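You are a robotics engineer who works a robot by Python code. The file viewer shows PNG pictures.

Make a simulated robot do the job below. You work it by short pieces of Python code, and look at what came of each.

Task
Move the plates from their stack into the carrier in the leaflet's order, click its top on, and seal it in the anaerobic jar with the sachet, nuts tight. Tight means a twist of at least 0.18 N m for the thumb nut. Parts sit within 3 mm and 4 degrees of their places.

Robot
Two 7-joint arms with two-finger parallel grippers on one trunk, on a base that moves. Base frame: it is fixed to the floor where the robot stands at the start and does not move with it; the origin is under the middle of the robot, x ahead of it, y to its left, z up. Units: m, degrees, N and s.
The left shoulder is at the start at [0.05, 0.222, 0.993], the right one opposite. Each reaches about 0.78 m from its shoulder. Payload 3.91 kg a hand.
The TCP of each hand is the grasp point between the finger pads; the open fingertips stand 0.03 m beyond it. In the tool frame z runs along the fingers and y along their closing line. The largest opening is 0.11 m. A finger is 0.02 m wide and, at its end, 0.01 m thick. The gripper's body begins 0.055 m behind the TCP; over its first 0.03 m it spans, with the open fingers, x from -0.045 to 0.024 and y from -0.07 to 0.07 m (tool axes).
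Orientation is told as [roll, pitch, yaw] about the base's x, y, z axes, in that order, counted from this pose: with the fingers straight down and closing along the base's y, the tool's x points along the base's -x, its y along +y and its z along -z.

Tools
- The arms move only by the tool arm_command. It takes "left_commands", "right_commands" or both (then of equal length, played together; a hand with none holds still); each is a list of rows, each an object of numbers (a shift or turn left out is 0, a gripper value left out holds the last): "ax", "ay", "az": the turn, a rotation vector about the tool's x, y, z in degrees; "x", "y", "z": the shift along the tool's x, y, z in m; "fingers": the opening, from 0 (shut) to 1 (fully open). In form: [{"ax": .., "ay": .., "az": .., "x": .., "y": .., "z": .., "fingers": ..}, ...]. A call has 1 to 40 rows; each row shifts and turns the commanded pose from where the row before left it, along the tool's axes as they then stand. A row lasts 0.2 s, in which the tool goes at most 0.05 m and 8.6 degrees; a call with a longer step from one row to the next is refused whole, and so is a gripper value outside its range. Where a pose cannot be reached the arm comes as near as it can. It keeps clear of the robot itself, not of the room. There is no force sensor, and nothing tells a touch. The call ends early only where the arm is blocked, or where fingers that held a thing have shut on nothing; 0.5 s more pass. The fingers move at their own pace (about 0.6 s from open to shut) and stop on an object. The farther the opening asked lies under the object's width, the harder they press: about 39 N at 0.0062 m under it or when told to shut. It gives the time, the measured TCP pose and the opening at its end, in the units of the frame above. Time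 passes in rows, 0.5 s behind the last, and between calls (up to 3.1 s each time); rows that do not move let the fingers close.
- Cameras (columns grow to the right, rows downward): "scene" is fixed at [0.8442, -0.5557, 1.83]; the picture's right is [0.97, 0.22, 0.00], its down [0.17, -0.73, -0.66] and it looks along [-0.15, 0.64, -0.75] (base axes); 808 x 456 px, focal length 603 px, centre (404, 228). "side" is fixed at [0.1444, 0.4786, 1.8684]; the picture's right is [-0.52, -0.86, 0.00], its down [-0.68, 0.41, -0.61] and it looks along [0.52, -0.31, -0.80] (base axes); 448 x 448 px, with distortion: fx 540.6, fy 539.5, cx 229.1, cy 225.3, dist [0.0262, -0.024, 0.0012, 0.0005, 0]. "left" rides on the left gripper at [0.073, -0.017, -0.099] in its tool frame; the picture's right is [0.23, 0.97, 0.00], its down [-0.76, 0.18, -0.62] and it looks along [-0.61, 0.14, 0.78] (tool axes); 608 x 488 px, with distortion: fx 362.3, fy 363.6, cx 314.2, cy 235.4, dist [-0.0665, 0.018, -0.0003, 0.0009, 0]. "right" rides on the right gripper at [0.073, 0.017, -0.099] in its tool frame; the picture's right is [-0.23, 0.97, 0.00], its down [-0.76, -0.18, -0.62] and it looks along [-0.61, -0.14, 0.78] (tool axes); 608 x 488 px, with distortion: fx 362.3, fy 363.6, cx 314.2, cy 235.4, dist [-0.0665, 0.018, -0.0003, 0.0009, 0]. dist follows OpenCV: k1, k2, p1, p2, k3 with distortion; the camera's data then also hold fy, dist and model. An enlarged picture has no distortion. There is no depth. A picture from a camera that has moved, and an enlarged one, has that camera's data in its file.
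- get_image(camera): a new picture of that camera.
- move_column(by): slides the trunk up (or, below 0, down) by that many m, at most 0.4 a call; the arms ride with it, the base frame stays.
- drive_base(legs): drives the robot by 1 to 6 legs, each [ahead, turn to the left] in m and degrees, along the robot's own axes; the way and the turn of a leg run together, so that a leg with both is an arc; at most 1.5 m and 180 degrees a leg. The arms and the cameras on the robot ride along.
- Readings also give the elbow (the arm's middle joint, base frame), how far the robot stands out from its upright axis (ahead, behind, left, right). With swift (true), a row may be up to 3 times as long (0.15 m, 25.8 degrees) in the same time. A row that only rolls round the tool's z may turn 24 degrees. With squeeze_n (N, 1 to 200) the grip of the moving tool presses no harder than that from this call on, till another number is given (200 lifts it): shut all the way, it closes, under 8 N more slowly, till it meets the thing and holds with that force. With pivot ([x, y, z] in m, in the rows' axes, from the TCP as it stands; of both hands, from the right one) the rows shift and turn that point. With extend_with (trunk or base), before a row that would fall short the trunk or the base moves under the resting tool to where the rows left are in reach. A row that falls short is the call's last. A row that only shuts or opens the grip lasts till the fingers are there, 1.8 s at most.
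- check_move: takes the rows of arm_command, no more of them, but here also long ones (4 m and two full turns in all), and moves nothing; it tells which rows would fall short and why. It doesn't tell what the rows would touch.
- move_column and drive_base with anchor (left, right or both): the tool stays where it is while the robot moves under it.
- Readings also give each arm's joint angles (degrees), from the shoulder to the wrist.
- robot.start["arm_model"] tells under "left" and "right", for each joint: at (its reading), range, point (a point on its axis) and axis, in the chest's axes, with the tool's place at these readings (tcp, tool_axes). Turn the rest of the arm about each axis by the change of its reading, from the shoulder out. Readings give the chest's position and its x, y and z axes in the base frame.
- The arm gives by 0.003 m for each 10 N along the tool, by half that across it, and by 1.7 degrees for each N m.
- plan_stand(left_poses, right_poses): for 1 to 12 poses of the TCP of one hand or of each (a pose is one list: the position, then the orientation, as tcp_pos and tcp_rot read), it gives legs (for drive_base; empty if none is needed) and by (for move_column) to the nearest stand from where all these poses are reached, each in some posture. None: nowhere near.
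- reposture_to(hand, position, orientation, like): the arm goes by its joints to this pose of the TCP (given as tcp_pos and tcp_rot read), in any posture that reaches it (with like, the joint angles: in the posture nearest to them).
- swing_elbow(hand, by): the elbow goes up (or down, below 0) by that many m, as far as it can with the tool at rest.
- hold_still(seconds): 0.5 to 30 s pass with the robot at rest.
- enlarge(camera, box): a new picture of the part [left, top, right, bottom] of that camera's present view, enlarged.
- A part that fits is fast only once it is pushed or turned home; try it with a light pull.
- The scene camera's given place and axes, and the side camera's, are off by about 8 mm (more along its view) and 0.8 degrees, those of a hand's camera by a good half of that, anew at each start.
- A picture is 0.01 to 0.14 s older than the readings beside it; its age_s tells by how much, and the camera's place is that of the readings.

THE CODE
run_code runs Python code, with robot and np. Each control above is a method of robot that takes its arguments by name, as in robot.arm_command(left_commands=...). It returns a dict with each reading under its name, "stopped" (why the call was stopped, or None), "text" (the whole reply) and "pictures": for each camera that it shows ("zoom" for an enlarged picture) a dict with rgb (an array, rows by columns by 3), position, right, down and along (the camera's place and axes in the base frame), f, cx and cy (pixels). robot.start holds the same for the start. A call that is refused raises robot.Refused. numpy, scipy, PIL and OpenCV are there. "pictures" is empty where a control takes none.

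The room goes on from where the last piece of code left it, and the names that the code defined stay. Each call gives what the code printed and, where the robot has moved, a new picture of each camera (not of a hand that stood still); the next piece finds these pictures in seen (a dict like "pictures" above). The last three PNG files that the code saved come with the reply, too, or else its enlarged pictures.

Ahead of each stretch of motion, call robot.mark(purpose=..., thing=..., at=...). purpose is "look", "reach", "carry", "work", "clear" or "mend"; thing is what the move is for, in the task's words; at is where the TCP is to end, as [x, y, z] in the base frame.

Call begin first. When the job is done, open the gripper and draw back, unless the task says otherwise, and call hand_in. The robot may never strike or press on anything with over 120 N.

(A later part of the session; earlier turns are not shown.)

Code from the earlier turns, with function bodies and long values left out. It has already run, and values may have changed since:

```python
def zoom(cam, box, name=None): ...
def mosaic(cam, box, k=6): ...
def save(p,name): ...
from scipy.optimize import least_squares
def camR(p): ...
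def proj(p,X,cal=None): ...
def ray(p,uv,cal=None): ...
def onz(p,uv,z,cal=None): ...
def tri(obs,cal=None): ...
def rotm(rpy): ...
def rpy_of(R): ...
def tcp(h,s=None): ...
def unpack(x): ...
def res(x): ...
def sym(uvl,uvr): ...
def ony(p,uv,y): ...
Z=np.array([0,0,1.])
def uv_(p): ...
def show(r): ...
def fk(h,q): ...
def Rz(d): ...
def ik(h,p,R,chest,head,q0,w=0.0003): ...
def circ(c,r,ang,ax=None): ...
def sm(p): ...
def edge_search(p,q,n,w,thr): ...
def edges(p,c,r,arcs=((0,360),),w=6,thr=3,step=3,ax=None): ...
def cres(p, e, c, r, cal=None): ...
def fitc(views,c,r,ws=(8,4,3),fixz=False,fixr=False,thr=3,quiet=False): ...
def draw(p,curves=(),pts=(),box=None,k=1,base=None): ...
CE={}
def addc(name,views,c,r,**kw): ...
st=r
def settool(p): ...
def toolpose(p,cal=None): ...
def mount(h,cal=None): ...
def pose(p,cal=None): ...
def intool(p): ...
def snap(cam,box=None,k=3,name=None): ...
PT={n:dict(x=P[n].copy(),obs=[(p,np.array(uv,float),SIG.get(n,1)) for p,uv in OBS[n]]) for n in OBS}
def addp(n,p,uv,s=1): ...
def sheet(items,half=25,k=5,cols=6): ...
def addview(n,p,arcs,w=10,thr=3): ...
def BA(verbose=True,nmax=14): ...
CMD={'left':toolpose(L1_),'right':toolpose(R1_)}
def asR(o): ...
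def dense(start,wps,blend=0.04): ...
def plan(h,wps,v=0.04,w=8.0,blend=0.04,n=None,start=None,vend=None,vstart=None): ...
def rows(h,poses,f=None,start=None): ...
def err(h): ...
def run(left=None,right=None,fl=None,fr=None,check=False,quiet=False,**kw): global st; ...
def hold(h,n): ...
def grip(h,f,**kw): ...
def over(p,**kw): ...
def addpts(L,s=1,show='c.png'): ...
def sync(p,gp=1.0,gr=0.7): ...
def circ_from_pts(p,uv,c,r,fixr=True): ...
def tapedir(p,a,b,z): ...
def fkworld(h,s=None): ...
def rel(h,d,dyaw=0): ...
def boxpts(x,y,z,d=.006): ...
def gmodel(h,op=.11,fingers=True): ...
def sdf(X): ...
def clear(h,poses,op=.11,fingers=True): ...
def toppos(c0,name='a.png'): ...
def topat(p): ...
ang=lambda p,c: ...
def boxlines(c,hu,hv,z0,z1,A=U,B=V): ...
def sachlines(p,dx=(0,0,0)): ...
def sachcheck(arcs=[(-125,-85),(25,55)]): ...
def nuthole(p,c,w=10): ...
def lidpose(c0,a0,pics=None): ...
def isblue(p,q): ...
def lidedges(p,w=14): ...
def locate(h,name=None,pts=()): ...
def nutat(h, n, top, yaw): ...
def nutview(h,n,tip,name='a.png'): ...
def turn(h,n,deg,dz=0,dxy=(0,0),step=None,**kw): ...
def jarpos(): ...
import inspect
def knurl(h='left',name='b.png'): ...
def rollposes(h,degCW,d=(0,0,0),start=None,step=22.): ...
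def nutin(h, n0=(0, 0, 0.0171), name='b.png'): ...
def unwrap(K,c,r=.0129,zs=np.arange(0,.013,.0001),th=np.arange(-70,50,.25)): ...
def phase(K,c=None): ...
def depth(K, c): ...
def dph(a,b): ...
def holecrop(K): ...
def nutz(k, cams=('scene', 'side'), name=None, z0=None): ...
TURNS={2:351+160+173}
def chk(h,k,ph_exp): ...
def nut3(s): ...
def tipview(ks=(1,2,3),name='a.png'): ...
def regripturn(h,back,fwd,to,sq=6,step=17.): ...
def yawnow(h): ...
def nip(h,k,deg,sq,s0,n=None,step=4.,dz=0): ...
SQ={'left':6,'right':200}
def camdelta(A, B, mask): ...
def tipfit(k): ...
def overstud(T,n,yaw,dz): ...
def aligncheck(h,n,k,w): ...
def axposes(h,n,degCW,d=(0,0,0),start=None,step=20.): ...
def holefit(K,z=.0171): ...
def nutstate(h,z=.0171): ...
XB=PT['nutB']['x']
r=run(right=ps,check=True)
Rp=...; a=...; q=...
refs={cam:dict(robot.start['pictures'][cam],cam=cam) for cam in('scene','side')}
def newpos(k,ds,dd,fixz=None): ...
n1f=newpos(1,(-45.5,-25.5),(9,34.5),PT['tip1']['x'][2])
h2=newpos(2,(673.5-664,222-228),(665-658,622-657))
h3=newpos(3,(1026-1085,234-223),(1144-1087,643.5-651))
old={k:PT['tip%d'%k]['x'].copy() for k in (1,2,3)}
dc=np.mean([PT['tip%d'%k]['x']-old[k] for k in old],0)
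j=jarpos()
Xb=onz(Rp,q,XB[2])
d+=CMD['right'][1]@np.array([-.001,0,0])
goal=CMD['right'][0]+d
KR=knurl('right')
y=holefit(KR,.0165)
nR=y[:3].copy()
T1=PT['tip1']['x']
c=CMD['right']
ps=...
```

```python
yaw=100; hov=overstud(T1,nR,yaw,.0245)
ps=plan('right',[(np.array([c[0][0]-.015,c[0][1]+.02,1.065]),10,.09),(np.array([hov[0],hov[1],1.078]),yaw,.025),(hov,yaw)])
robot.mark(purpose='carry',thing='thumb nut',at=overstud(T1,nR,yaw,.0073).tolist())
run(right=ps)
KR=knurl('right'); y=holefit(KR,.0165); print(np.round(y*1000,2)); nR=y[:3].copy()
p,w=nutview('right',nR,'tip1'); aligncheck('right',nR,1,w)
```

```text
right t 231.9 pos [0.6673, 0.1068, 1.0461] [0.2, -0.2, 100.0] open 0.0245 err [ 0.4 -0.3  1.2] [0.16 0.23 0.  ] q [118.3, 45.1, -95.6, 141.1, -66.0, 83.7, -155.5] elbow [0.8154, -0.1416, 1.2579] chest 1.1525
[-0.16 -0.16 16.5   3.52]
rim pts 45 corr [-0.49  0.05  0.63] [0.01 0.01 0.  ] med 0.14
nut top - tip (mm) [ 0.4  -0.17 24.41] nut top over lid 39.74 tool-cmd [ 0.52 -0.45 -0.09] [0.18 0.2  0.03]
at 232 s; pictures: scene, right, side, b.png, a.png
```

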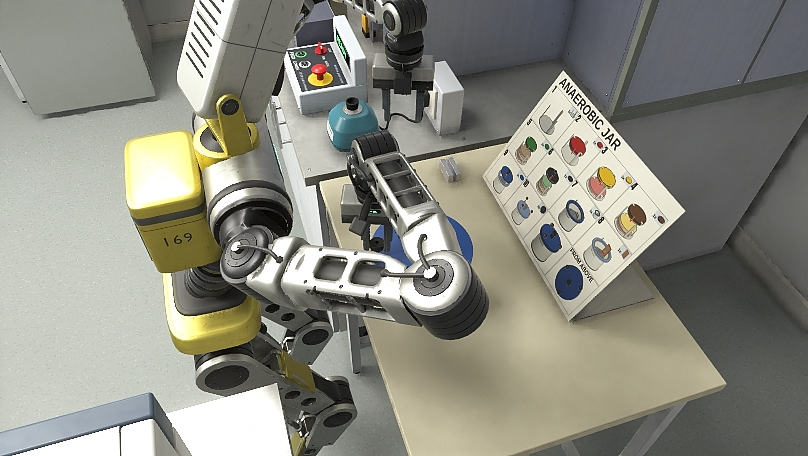

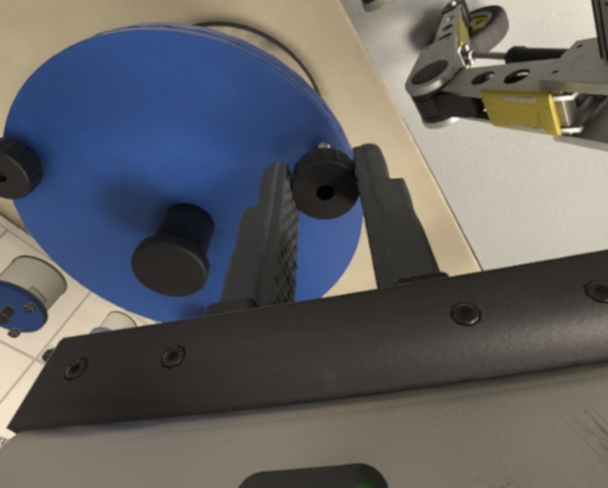

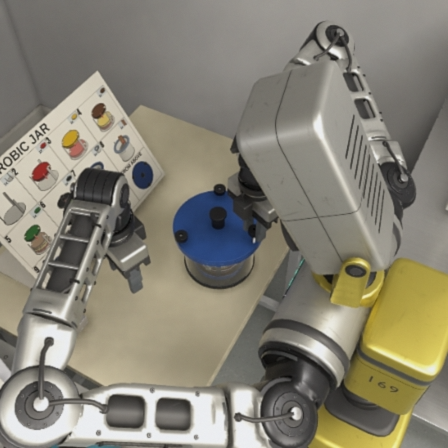

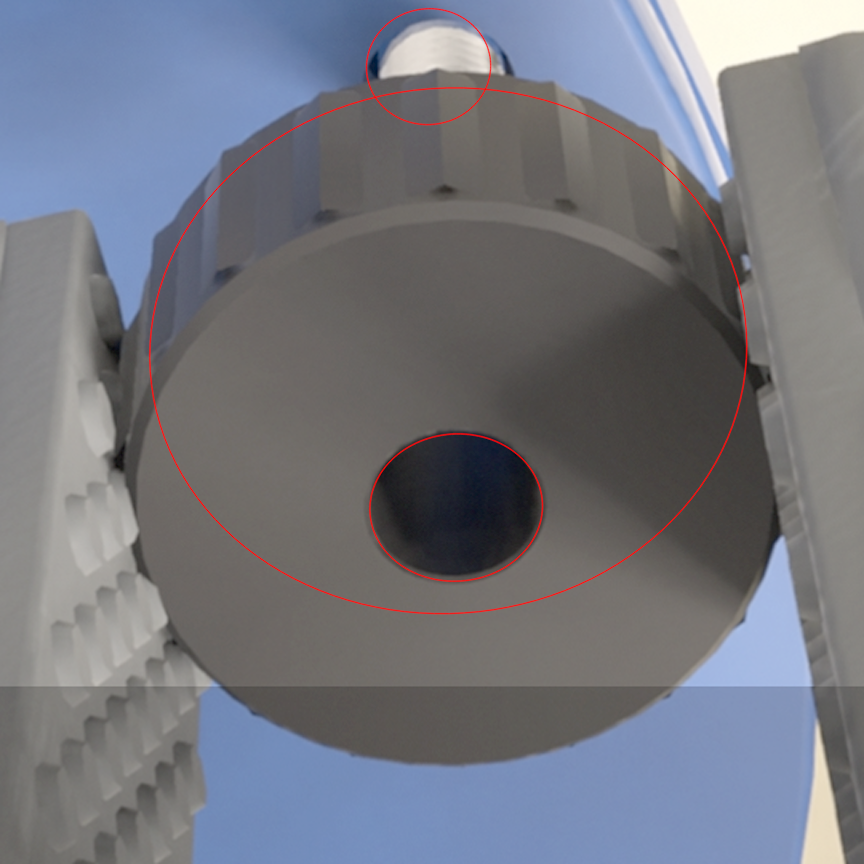

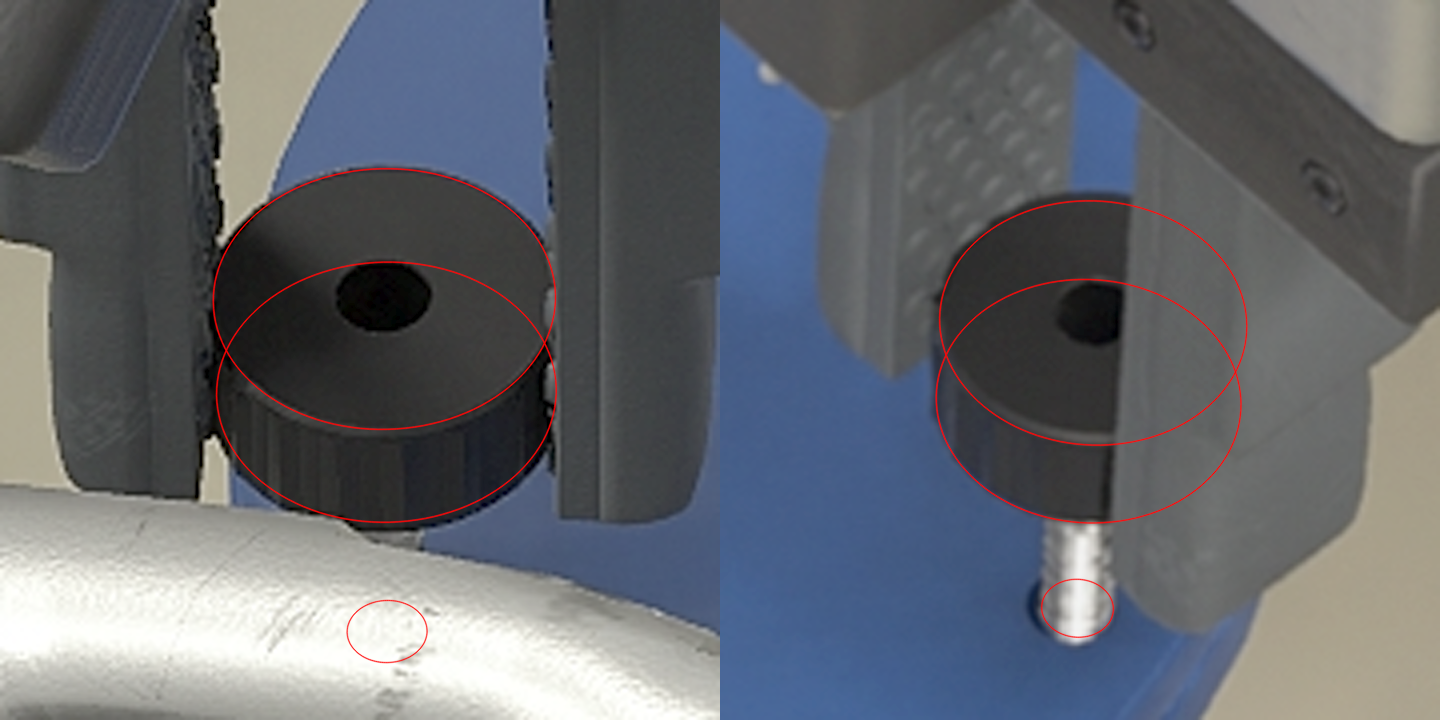

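```python
c=CMD['right']; dxy=np.array([-.0005,.0005,0])
run(right=[(c[0]+dxy-Z*.003,c[1]),(c[0]+dxy-Z*.007,c[1]),(c[0]+dxy-Z*.011,c[1])])
p,w=nutview('right',nR,'tip1')
if w[2]-T1[2]<.0155:
    c=CMD['right']; dz=w[2]-T1[2]-.0073+.002
    run(right=[(c[0]-Z*dz*f,c[1]) for f in (.45,.8,1)])
    p,w=nutview('right',nR,'tip1')
b0=nutstate('right')
```

```text
right t 232.8 pos [0.6678, 0.1065, 1.036] [0.2, -0.2, 99.9] open 0.0245 err [ 1.4 -1.1  2.1] [ 0.16  0.23 -0.1 ] q [116.9, 44.9, -96.7, 141.8, -68.3, 82.8, -154.7] elbow [0.8166, -0.1383, 1.252] chest 1.1525
rim pts 33 corr [-0.75  0.32 -0.22] [-0.    0.01  0.01] med 0.19
nut top - tip (mm) [ 0.46  0.18 14.46] nut top over lid 29.79 tool-cmd [ 1.1  -0.61  0.96] [ 0.22  0.26 -0.  ]
right t 233.7 pos [0.6668, 0.1077, 1.0284] [0.2, -0.1, 99.9] open 0.0245 err [0.4 0.1 3.7] [ 0.06  0.21 -0.1 ] q [115.8, 44.6, -97.5, 142.2, -70.1, 82.2, -154.1] elbow [0.8193, -0.1378, 1.2501] chest 1.1524
rim pts 26 corr [-0.31 -0.32  0.26] [ 0.01  0.   -0.  ] med 0.19
nut top - tip (mm) [-0.04  0.42  7.23] nut top over lid 22.56 tool-cmd [ 0.57 -0.34  2.89] [ 0.1   0.19 -0.01]
  nut: hole [-0.53 -0.22 17.1   3.54] phase 10.6 lag -0.1 stud depth 8.95
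at 234 s; pictures: scene, right, side, a.png, b.png
```

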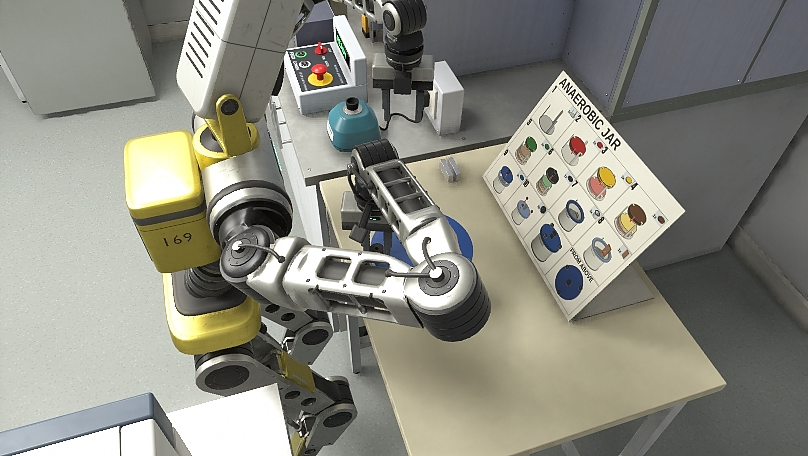

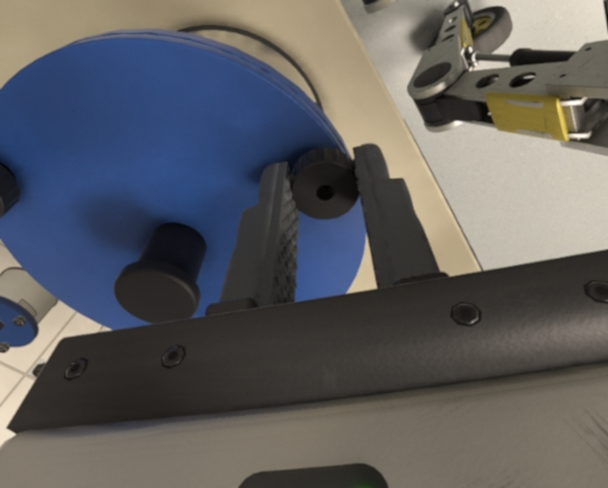

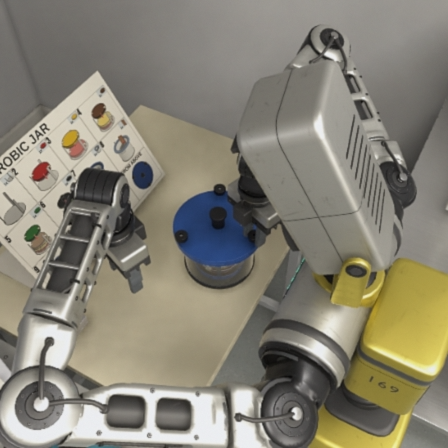

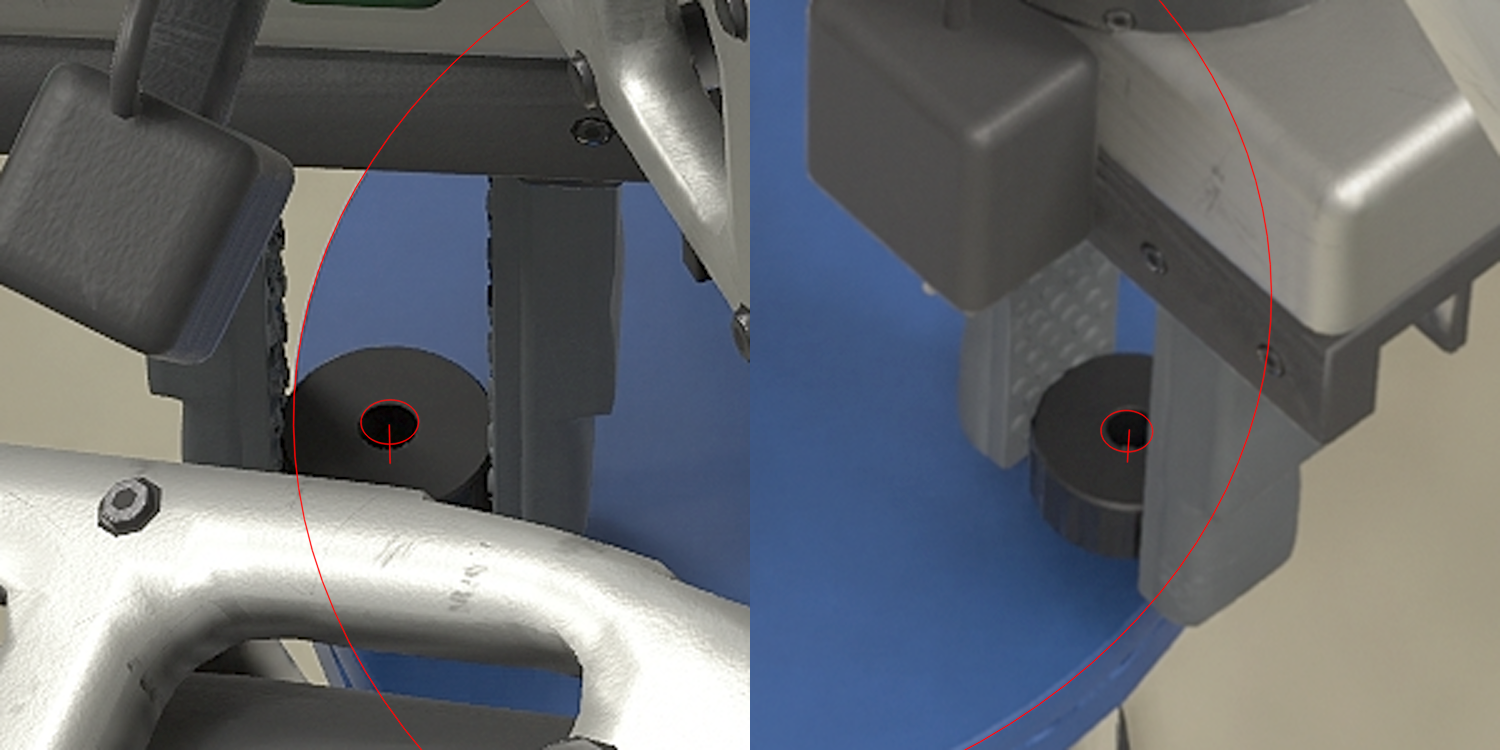

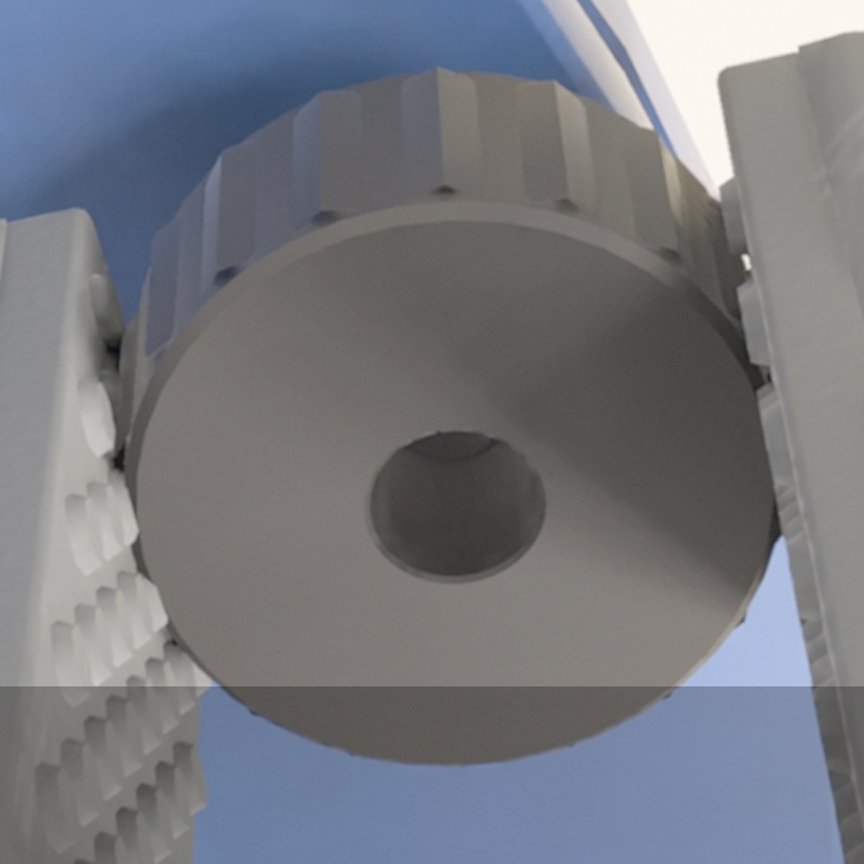

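```python
ps=axposes('right',nR,325,d=(0,0,-.0003))
r=run(right=ps,check=True)
if 'every row' in r['text']:
    robot.mark(purpose='work',thing='thumb nut',at=(T1+Z*.0195).tolist())
    run(right=ps,squeeze_n=20); TURNS[1]=325
    b1=chk('right',1,b0['ph'])
```

```text
18 rows: every row is in reach
right t 237.7 pos [0.6664, 0.1069, 1.027] [-0.1, 0.1, 135.4] open 0.0248 err [-0.1 -0.7  2.6] [ 0.   -0.14  0.4 ] q [150.7, 31.5, -131.5, 142.4, -55.1, 54.6, 155.8] elbow [0.7418, -0.1238, 1.3723] chest 1.1521
  nut: hole [-0.61 -0.31 17.1   3.59] phase 10.8 lag 0.4 stud depth 7.85
lid moved mm [ 0.01 -0.23] 38 45
  nut top over lid {'scene': (26.25, 0.03), 'side': (19.65, 0.78)}
  slip 0.2 ok True turned 325
at 238 s; pictures: scene, right, side, b.png, a.png
```

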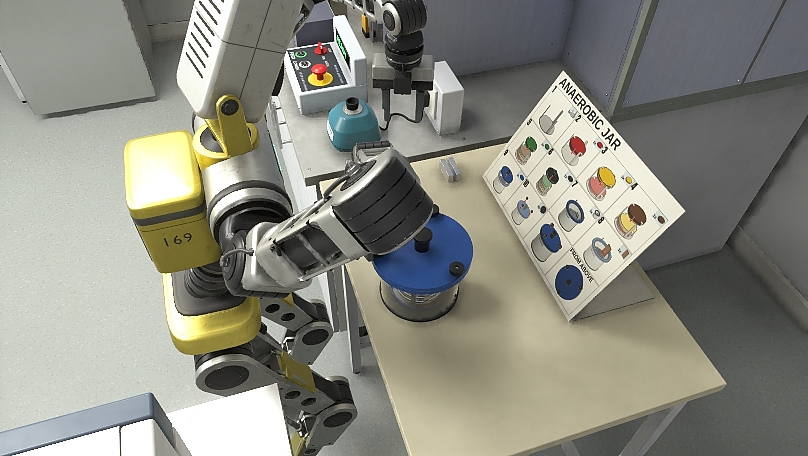

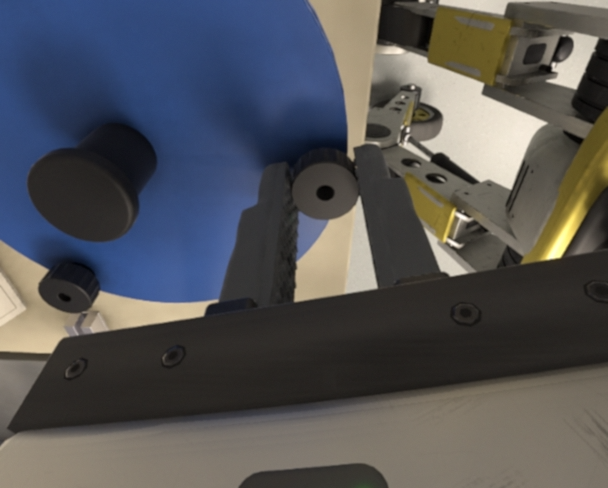

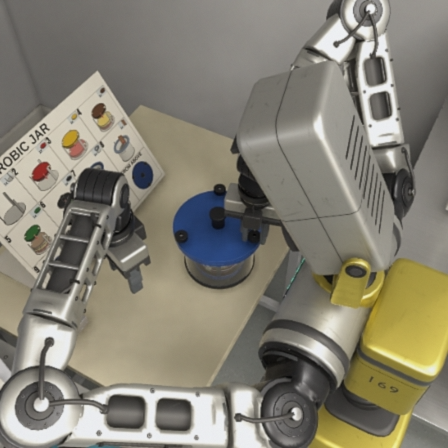

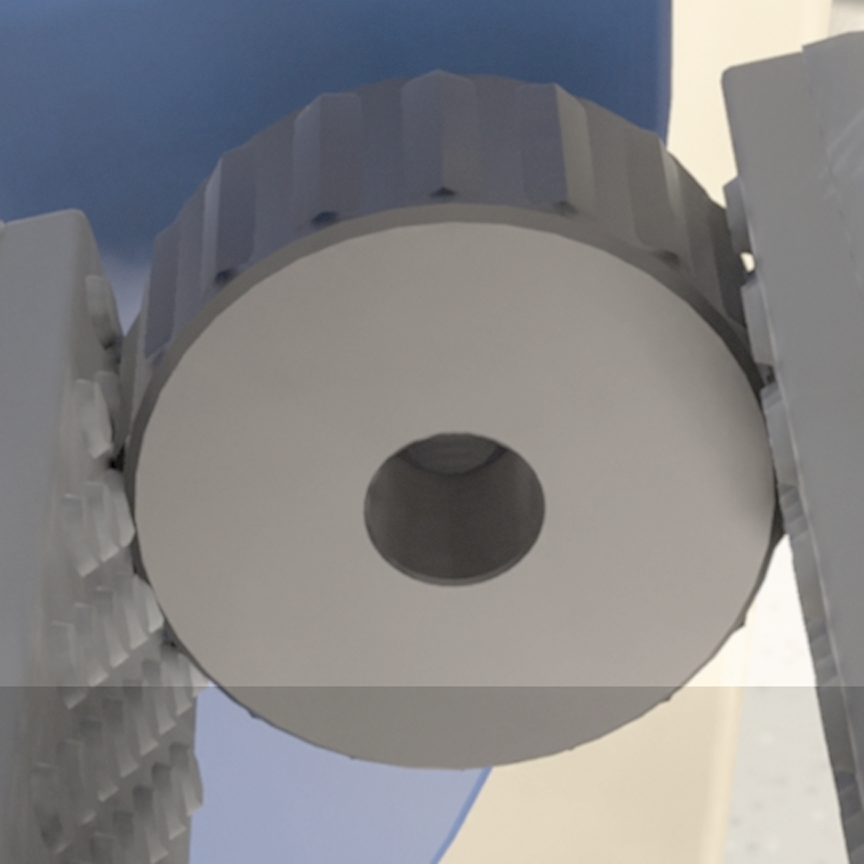

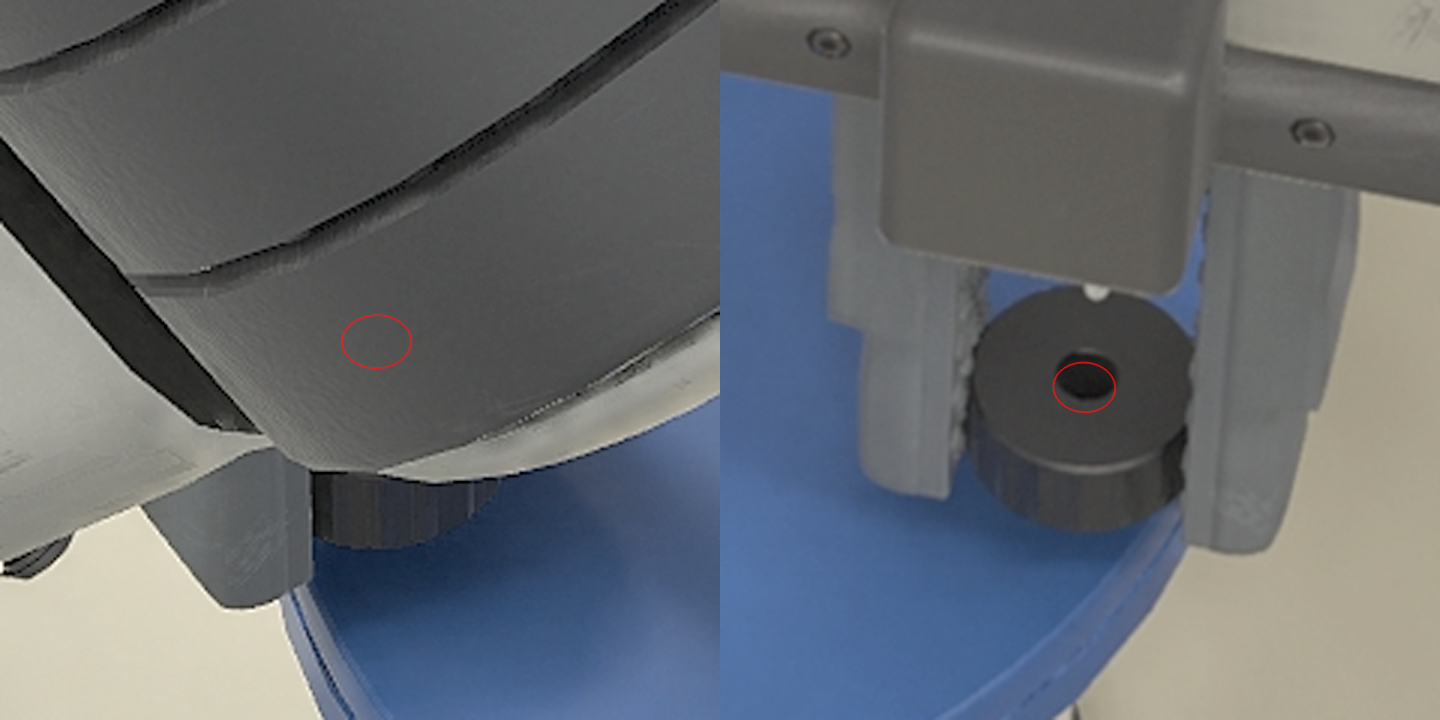

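```python
def stroke(h,k,back,fwd,sq,dz0=0,step=19.):
    c=CMD[h]; ps=[c]+rollposes(h,-back,d=(0,0,dz0),start=c,step=21)
    if not run(**{h:ps},fr={0:.36}): return None
    s=nutstate(h); p=locate(h); a,R=toolpose(p)
    top=CE['lidJ']['x'][2]+.0226-TURNS[k]/360*.001; zt=a[2]-top
    cam=intool(s['K'])['position']; n=cam+(s['c'][:3]-cam)*(zt-cam[2])/(s['c'][2]-cam[2])
    print('  nut in tool',np.round(n*1000,2),'tcp',np.round(a,4))
    CMD[h]=(a.copy(),CMD[h][1]); c=CMD[h]
    d=np.array([n[0],n[1]+.0002,zt-.0165])*.85
    assert np.linalg.norm(d)<.006
    e=(c[0]+c[1]@d,c[1]) if np.linalg.norm(d*[1,1,.5])>.0006 else c
    pre=[e] if e is c else [e,e]
    ps=pre+rollposes(h,fwd,d=(0,0,-fwd/360*.001),start=e,step=step)
    if not run(**{h:ps},fr={len(pre)-1:0},squeeze_n=sq): return None
    SQ[h]=sq; TURNS[k]+=fwd
    return chk(h,k,s['ph'])
b2=stroke('right',1,315,315,12,dz0=.0015)
```

```text
right t 241.8 pos [0.6664, 0.106, 1.0258] [0.1, -0.2, 90.3] open 0.0402 err [-0.1 -1.6 -0.1] [0.2 0.1 0.3] q [110.9, 45.1, -92.6, 142.5, -71.4, 85.7, -143.0] elbow [0.8288, -0.1331, 1.2316] chest 1.1517
  nut: hole [-1.57 -0.69 17.1   3.48] phase 4.8 lag 0.3 stud depth 7.85
rim pts 31 corr [-1.05  0.12  0.93] [-0.   -0.    0.01] med 0.13
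  nut in tool [-2.22 -0.72 16.01] tcp [0.6664 0.1063 1.0263]
right t 247.1 pos [0.6674, 0.1073, 1.0256] [0.2, -0.1, 135.0] open 0.0242 err [ 0.5 -0.9 -0.2] [-0.07  0.21  0.  ] q [149.7, 31.8, -131.2, 142.2, -55.6, 55.0, 156.3] elbow [0.7403, -0.1241, 1.3714] chest 1.1523
  nut: hole [-2.04 -0.27 17.1   3.59] phase 14.3 lag 0.0 stud depth 9.45
lid moved mm [-0.48 -0.09] 38 45
  nut top over lid {'scene': (26.2, 0.19), 'side': (19.6, 1.5)}
  slip 9.5 ok False turned 640
at 247 s; pictures: scene, side, b.png, a.png
```

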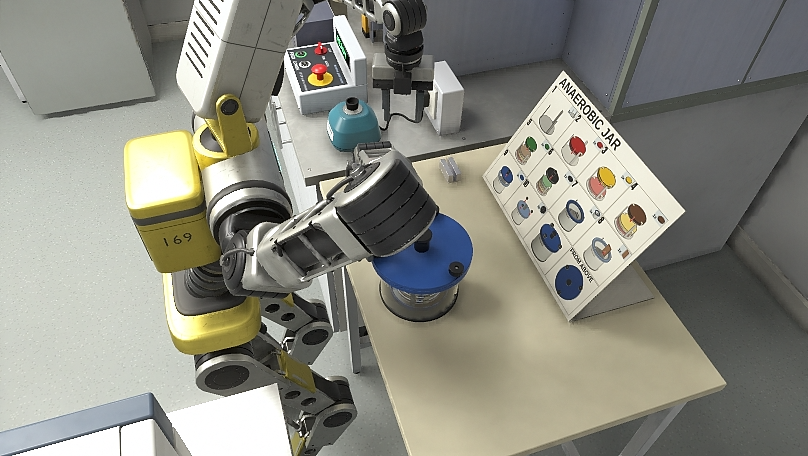

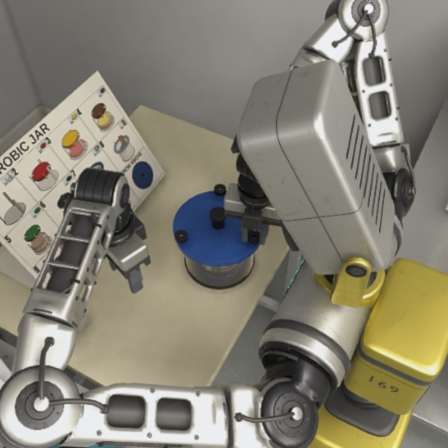

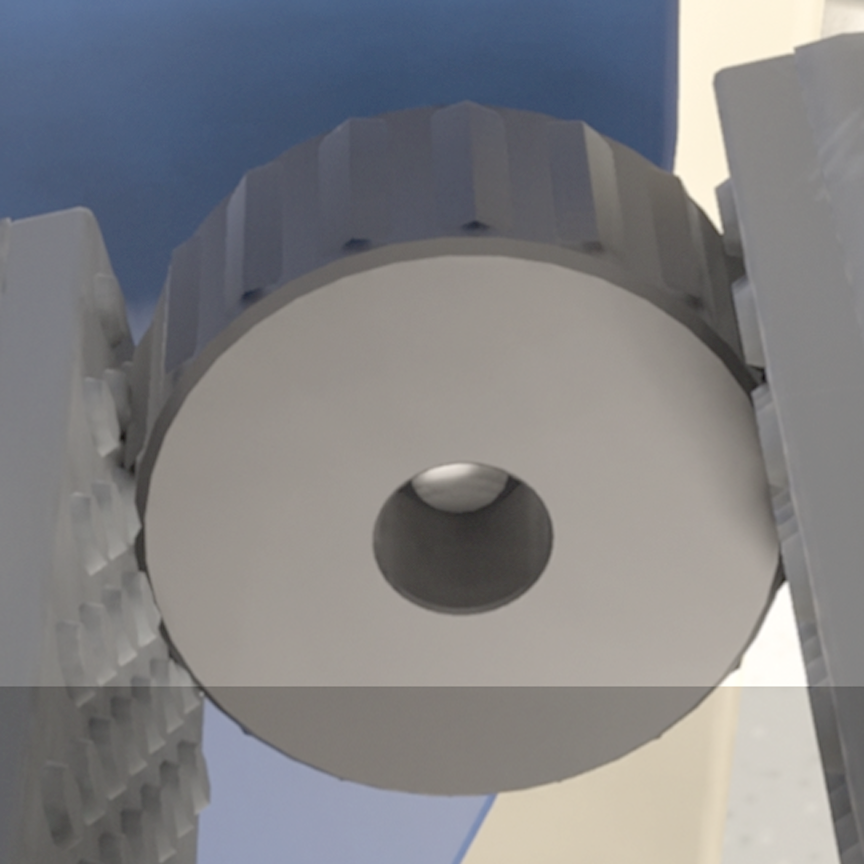

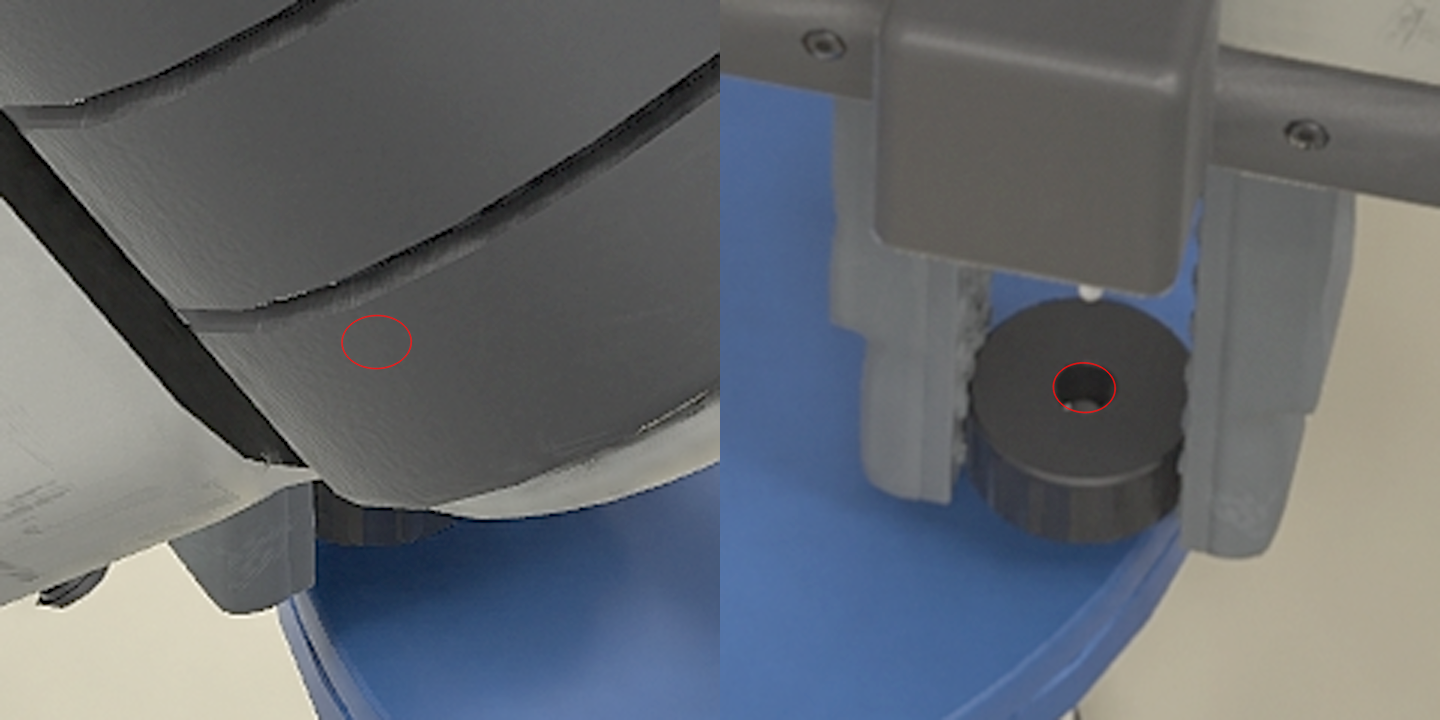

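```python
def stroke(h,k,back,fwd,sq,dz0=0,step=19.,g=.5):
    c=CMD[h]; ps=[c]+rollposes(h,-back,d=(0,0,dz0),start=c,step=21)
    if not run(**{h:ps},fr={0:.36}): return None
    j=jarpos(); CE['lidJ']['x'][:2]=j
    s=nutstate(h); p=locate(h); a,R=toolpose(p)
    top=CE['lidJ']['x'][2]+.0226-TURNS[k]/360*.001; zt=a[2]-top
    cam=intool(s['K'])['position']; n=cam+(s['c'][:3]-cam)*(zt-cam[2])/(s['c'][2]-cam[2])
    print('  nut in tool',np.round(n*1000,2),'tcp',np.round(a,4),'cam',cam)
    CMD[h]=(a.copy(),CMD[h][1]); c=CMD[h]
    d=np.array([n[0]*g,(n[1]+.0002)*g,(zt-.0165)*.85])
    assert np.linalg.norm(d)<.006
    e=(c[0]+c[1]@d,c[1]) if np.linalg.norm(d*[1,1,.5])>.0006 else c
    pre=[e] if e is c else [e,e]
    ps=pre+rollposes(h,fwd,d=(0,0,-fwd/360*.001),start=e,step=step)
    if not run(**{h:ps},fr={len(pre)-1:0},squeeze_n=sq): return None
    SQ[h]=sq; TURNS[k]+=fwd
    return chk(h,k,s['ph'])
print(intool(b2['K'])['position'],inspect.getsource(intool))
```

```text
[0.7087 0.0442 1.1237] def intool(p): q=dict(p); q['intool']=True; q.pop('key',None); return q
at 247 s; pictures: none, as the robot has not moved
```

```python
def stroke(h,k,back,fwd,sq,dz0=0,step=19.,g=.7):
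    c=CMD[h]; ps=[c]+rollposes(h,-back,d=(0,0,dz0),start=c,step=21)
    if not run(**{h:ps},fr={0:.36}): return None
    j=jarpos(); CE['lidJ']['x'][:2]=j
    s=nutstate(h); p=locate(h); a,R=toolpose(p)
    top=CE['lidJ']['x'][2]+.0226-TURNS[k]/360*.001; zt=a[2]-top
    cam=np.array([.073,.017,-.099]); n=cam+(s['c'][:3]-cam)*(zt-cam[2])/(s['c'][2]-cam[2])
    print('  nut in tool',np.round(n*1000,2),'tcp',np.round(a,4))
    CMD[h]=(a.copy(),CMD[h][1]); c=CMD[h]
    d=np.array([n[0]*g,(n[1]+.0002)*g,(zt-.0165)*.85])
    assert np.linalg.norm(d)<.006
    e=(c[0]+c[1]@d,c[1]) if np.linalg.norm(d*[1,1,.5])>.0006 else c
    pre=[e] if e is c else [e,e]
    ps=pre+rollposes(h,fwd,d=(0,0,-fwd/360*.001),start=e,step=step)
    if not run(**{h:ps},fr={len(pre)-1:0},squeeze_n=sq): return None
    SQ[h]=sq; TURNS[k]+=fwd
    return chk(h,k,s['ph'])
b3=stroke('right',1,315,315,12)
```

```text
right t 251.1 pos [0.6675, 0.109, 1.0253] [0.1, -0.3, 90.2] open 0.0396 err [ 0.6  0.8 -0.5] [0.3 0.1 0.2] q [111.2, 44.9, -93.6, 142.1, -71.7, 85.0, -143.5] elbow [0.8259, -0.134, 1.2322] chest 1.1521
lid moved mm [-0.48 -0.09] 42 45
  nut: hole [-0.34  1.64 17.1   3.58] phase 9.5 lag 0.2 stud depth 7.15
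rim pts 29 corr [-0.22 -0.68  0.56] [-0.01 -0.   -0.01] med 0.19
  nut in tool [ 0.59  1.84 15.63] tcp [0.6679 0.1082 1.025 ]
right t 256.5 pos [0.6652, 0.1078, 1.0249] [-0.1, 0.1, 135.1] open 0.0248 err [-1.3  0.   0. ] [ 0.   -0.14  0.1 ] q [149.5, 31.6, -130.6, 142.4, -56.2, 54.9, 157.2] elbow [0.7381, -0.1231, 1.37] chest 1.1528
  nut: hole [-0.94 -0.32 17.1   3.59] phase 10.5 lag 0.1 stud depth 8.1
lid moved mm [-0.03  0.03] 38 45
  nut top over lid {'scene': (20.25, 0.4), 'side': (16.35, 0.73)}
  slip 1.0 ok True turned 955
at 256 s; pictures: scene, side, b.png, a.png
```

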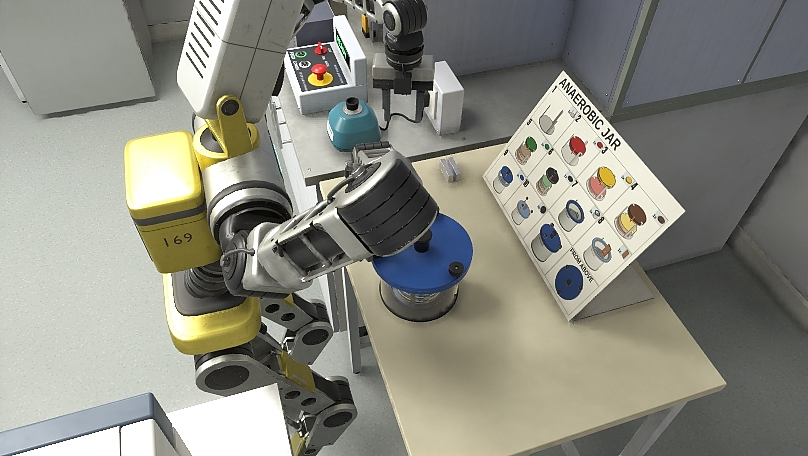

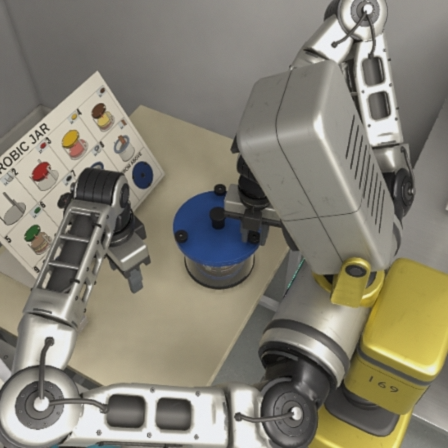

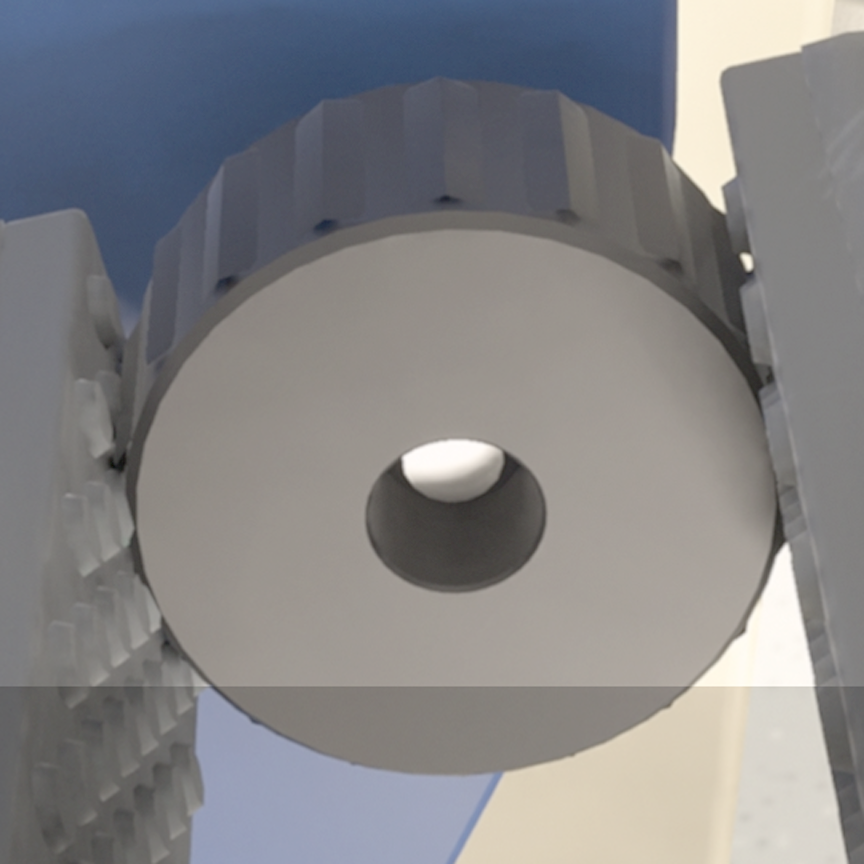

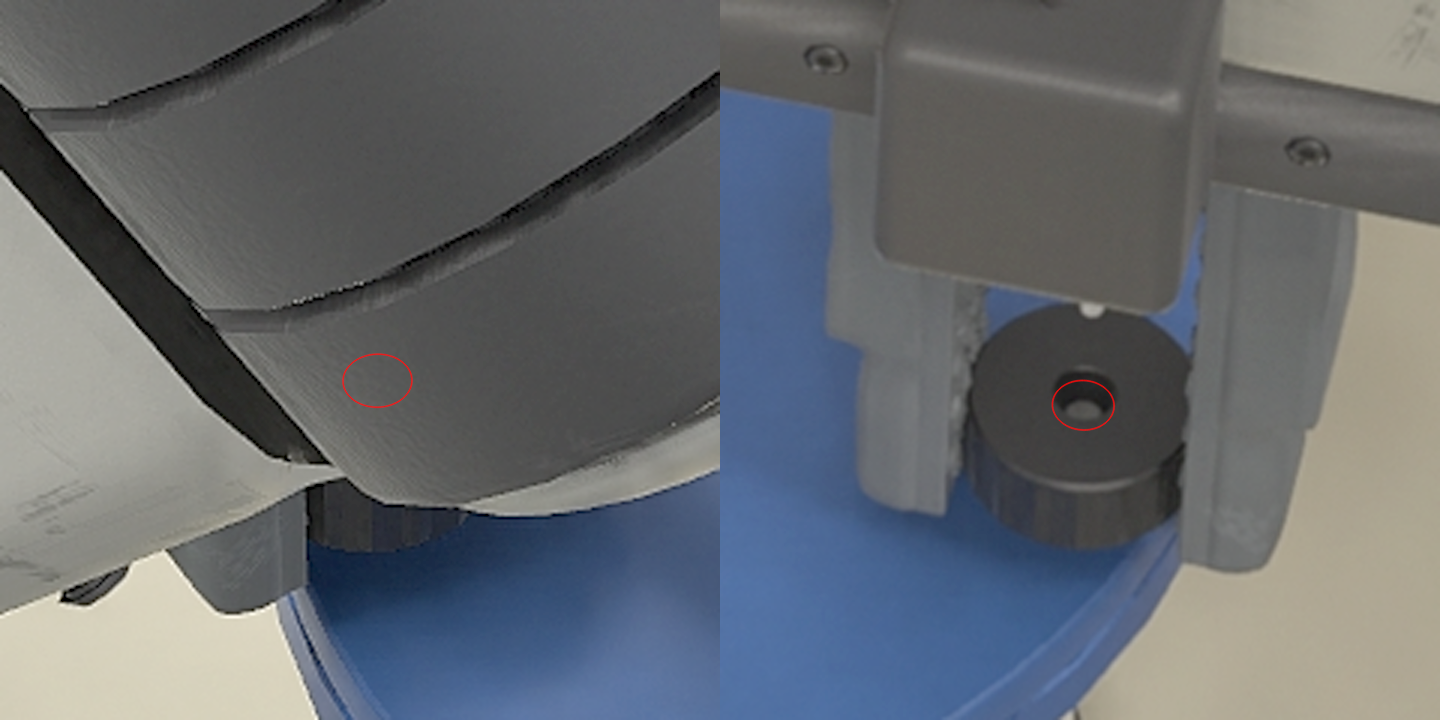

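```python
b4=stroke('right',1,315,315,12)
if b4 and abs(b4['slip'])<6:
    b5=stroke('right',1,285,180,200,step=15)
```

```text
right t 260.5 pos [0.667, 0.1067, 1.0246] [0.3, -0.3, 90.3] open 0.04 err [ 0.5 -1.1 -0.3] [0.3 0.3 0.3] q [110.9, 44.8, -93.4, 142.5, -72.0, 85.0, -143.2] elbow [0.8272, -0.1352, 1.2312] chest 1.1533
lid moved mm [-0.02  0.03] 42 46
  nut: hole [-1.18  0.47 17.1   3.49] phase 5.4 lag 0.3 stud depth 6.05
rim pts 26 corr [-0.97  0.62  0.41] [0.01 0.   0.01] med 0.16
  nut in tool [-0.28  0.67 15.69] tcp [0.6667 0.1075 1.0242]
right t 266.0 pos [0.6655, 0.1078, 1.0236] [-0.1, -0.3, 134.8] open 0.0255 err [-0.6  0.1 -0.4] [ 0.28  0.14 -0.2 ] q [148.6, 32.2, -130.0, 142.5, -56.9, 55.4, 158.1] elbow [0.7468, -0.1253, 1.3666] chest 1.1529
  nut: hole [-0.99 -0.32 17.1   3.58] phase 4.6 lag -0.2 stud depth 5.2
lid moved mm [-0.16 -0.01] 37 45
  nut top over lid {'scene': (25.05, 0.02), 'side': (15.85, 0.85)}
  slip -0.8 ok True turned 1270
right t 269.9 pos [0.665, 0.1085, 1.0235] [0.3, 0.0, 60.2] open 0.0393 err [-1.1  0.8 -0.5] [0.15 0.26 0.2 ] q [112.9, 44.3, -95.8, 142.6, -71.7, 83.2, -113.1] elbow [0.8216, -0.1334, 1.2407] chest 1.1537
lid moved mm [-0.17 -0.01] 34 50
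  nut: hole [-1.47 -1.1  17.1   3.42] phase 10.3 lag 0.2 stud depth 4.85
rim pts 23 corr [-0.05 -0.63 -0.13] [-0.    0.01 -0.01] med 0.12
  nut in tool [-0.18 -0.79 15.09] tcp [0.6654 0.108  1.0227]
right t 273.9 pos [0.6664, 0.1072, 1.025] [0.1, 0.3, -119.6] open 0.0245 err [ 0.5 -0.7  1.6] [ 0.21 -0.24  0.4 ] q [132.8, 40.1, -114.6, 142.6, -65.5, 69.1, 61.2] elbow [0.7916, -0.1358, 1.3109] chest 1.1529
  nut: hole [-1.02 -0.24 17.1   3.58] phase 10.0 lag 0.4 stud depth 4.6
lid moved mm [-0.2  -0.34] 28 44
  nut top over lid {'scene': (23.05, 0.24), 'side': (19.3, 1.48)}
  slip -0.3 ok True turned 1450
at 274 s; pictures: scene, right, side, b.png, a.png
```

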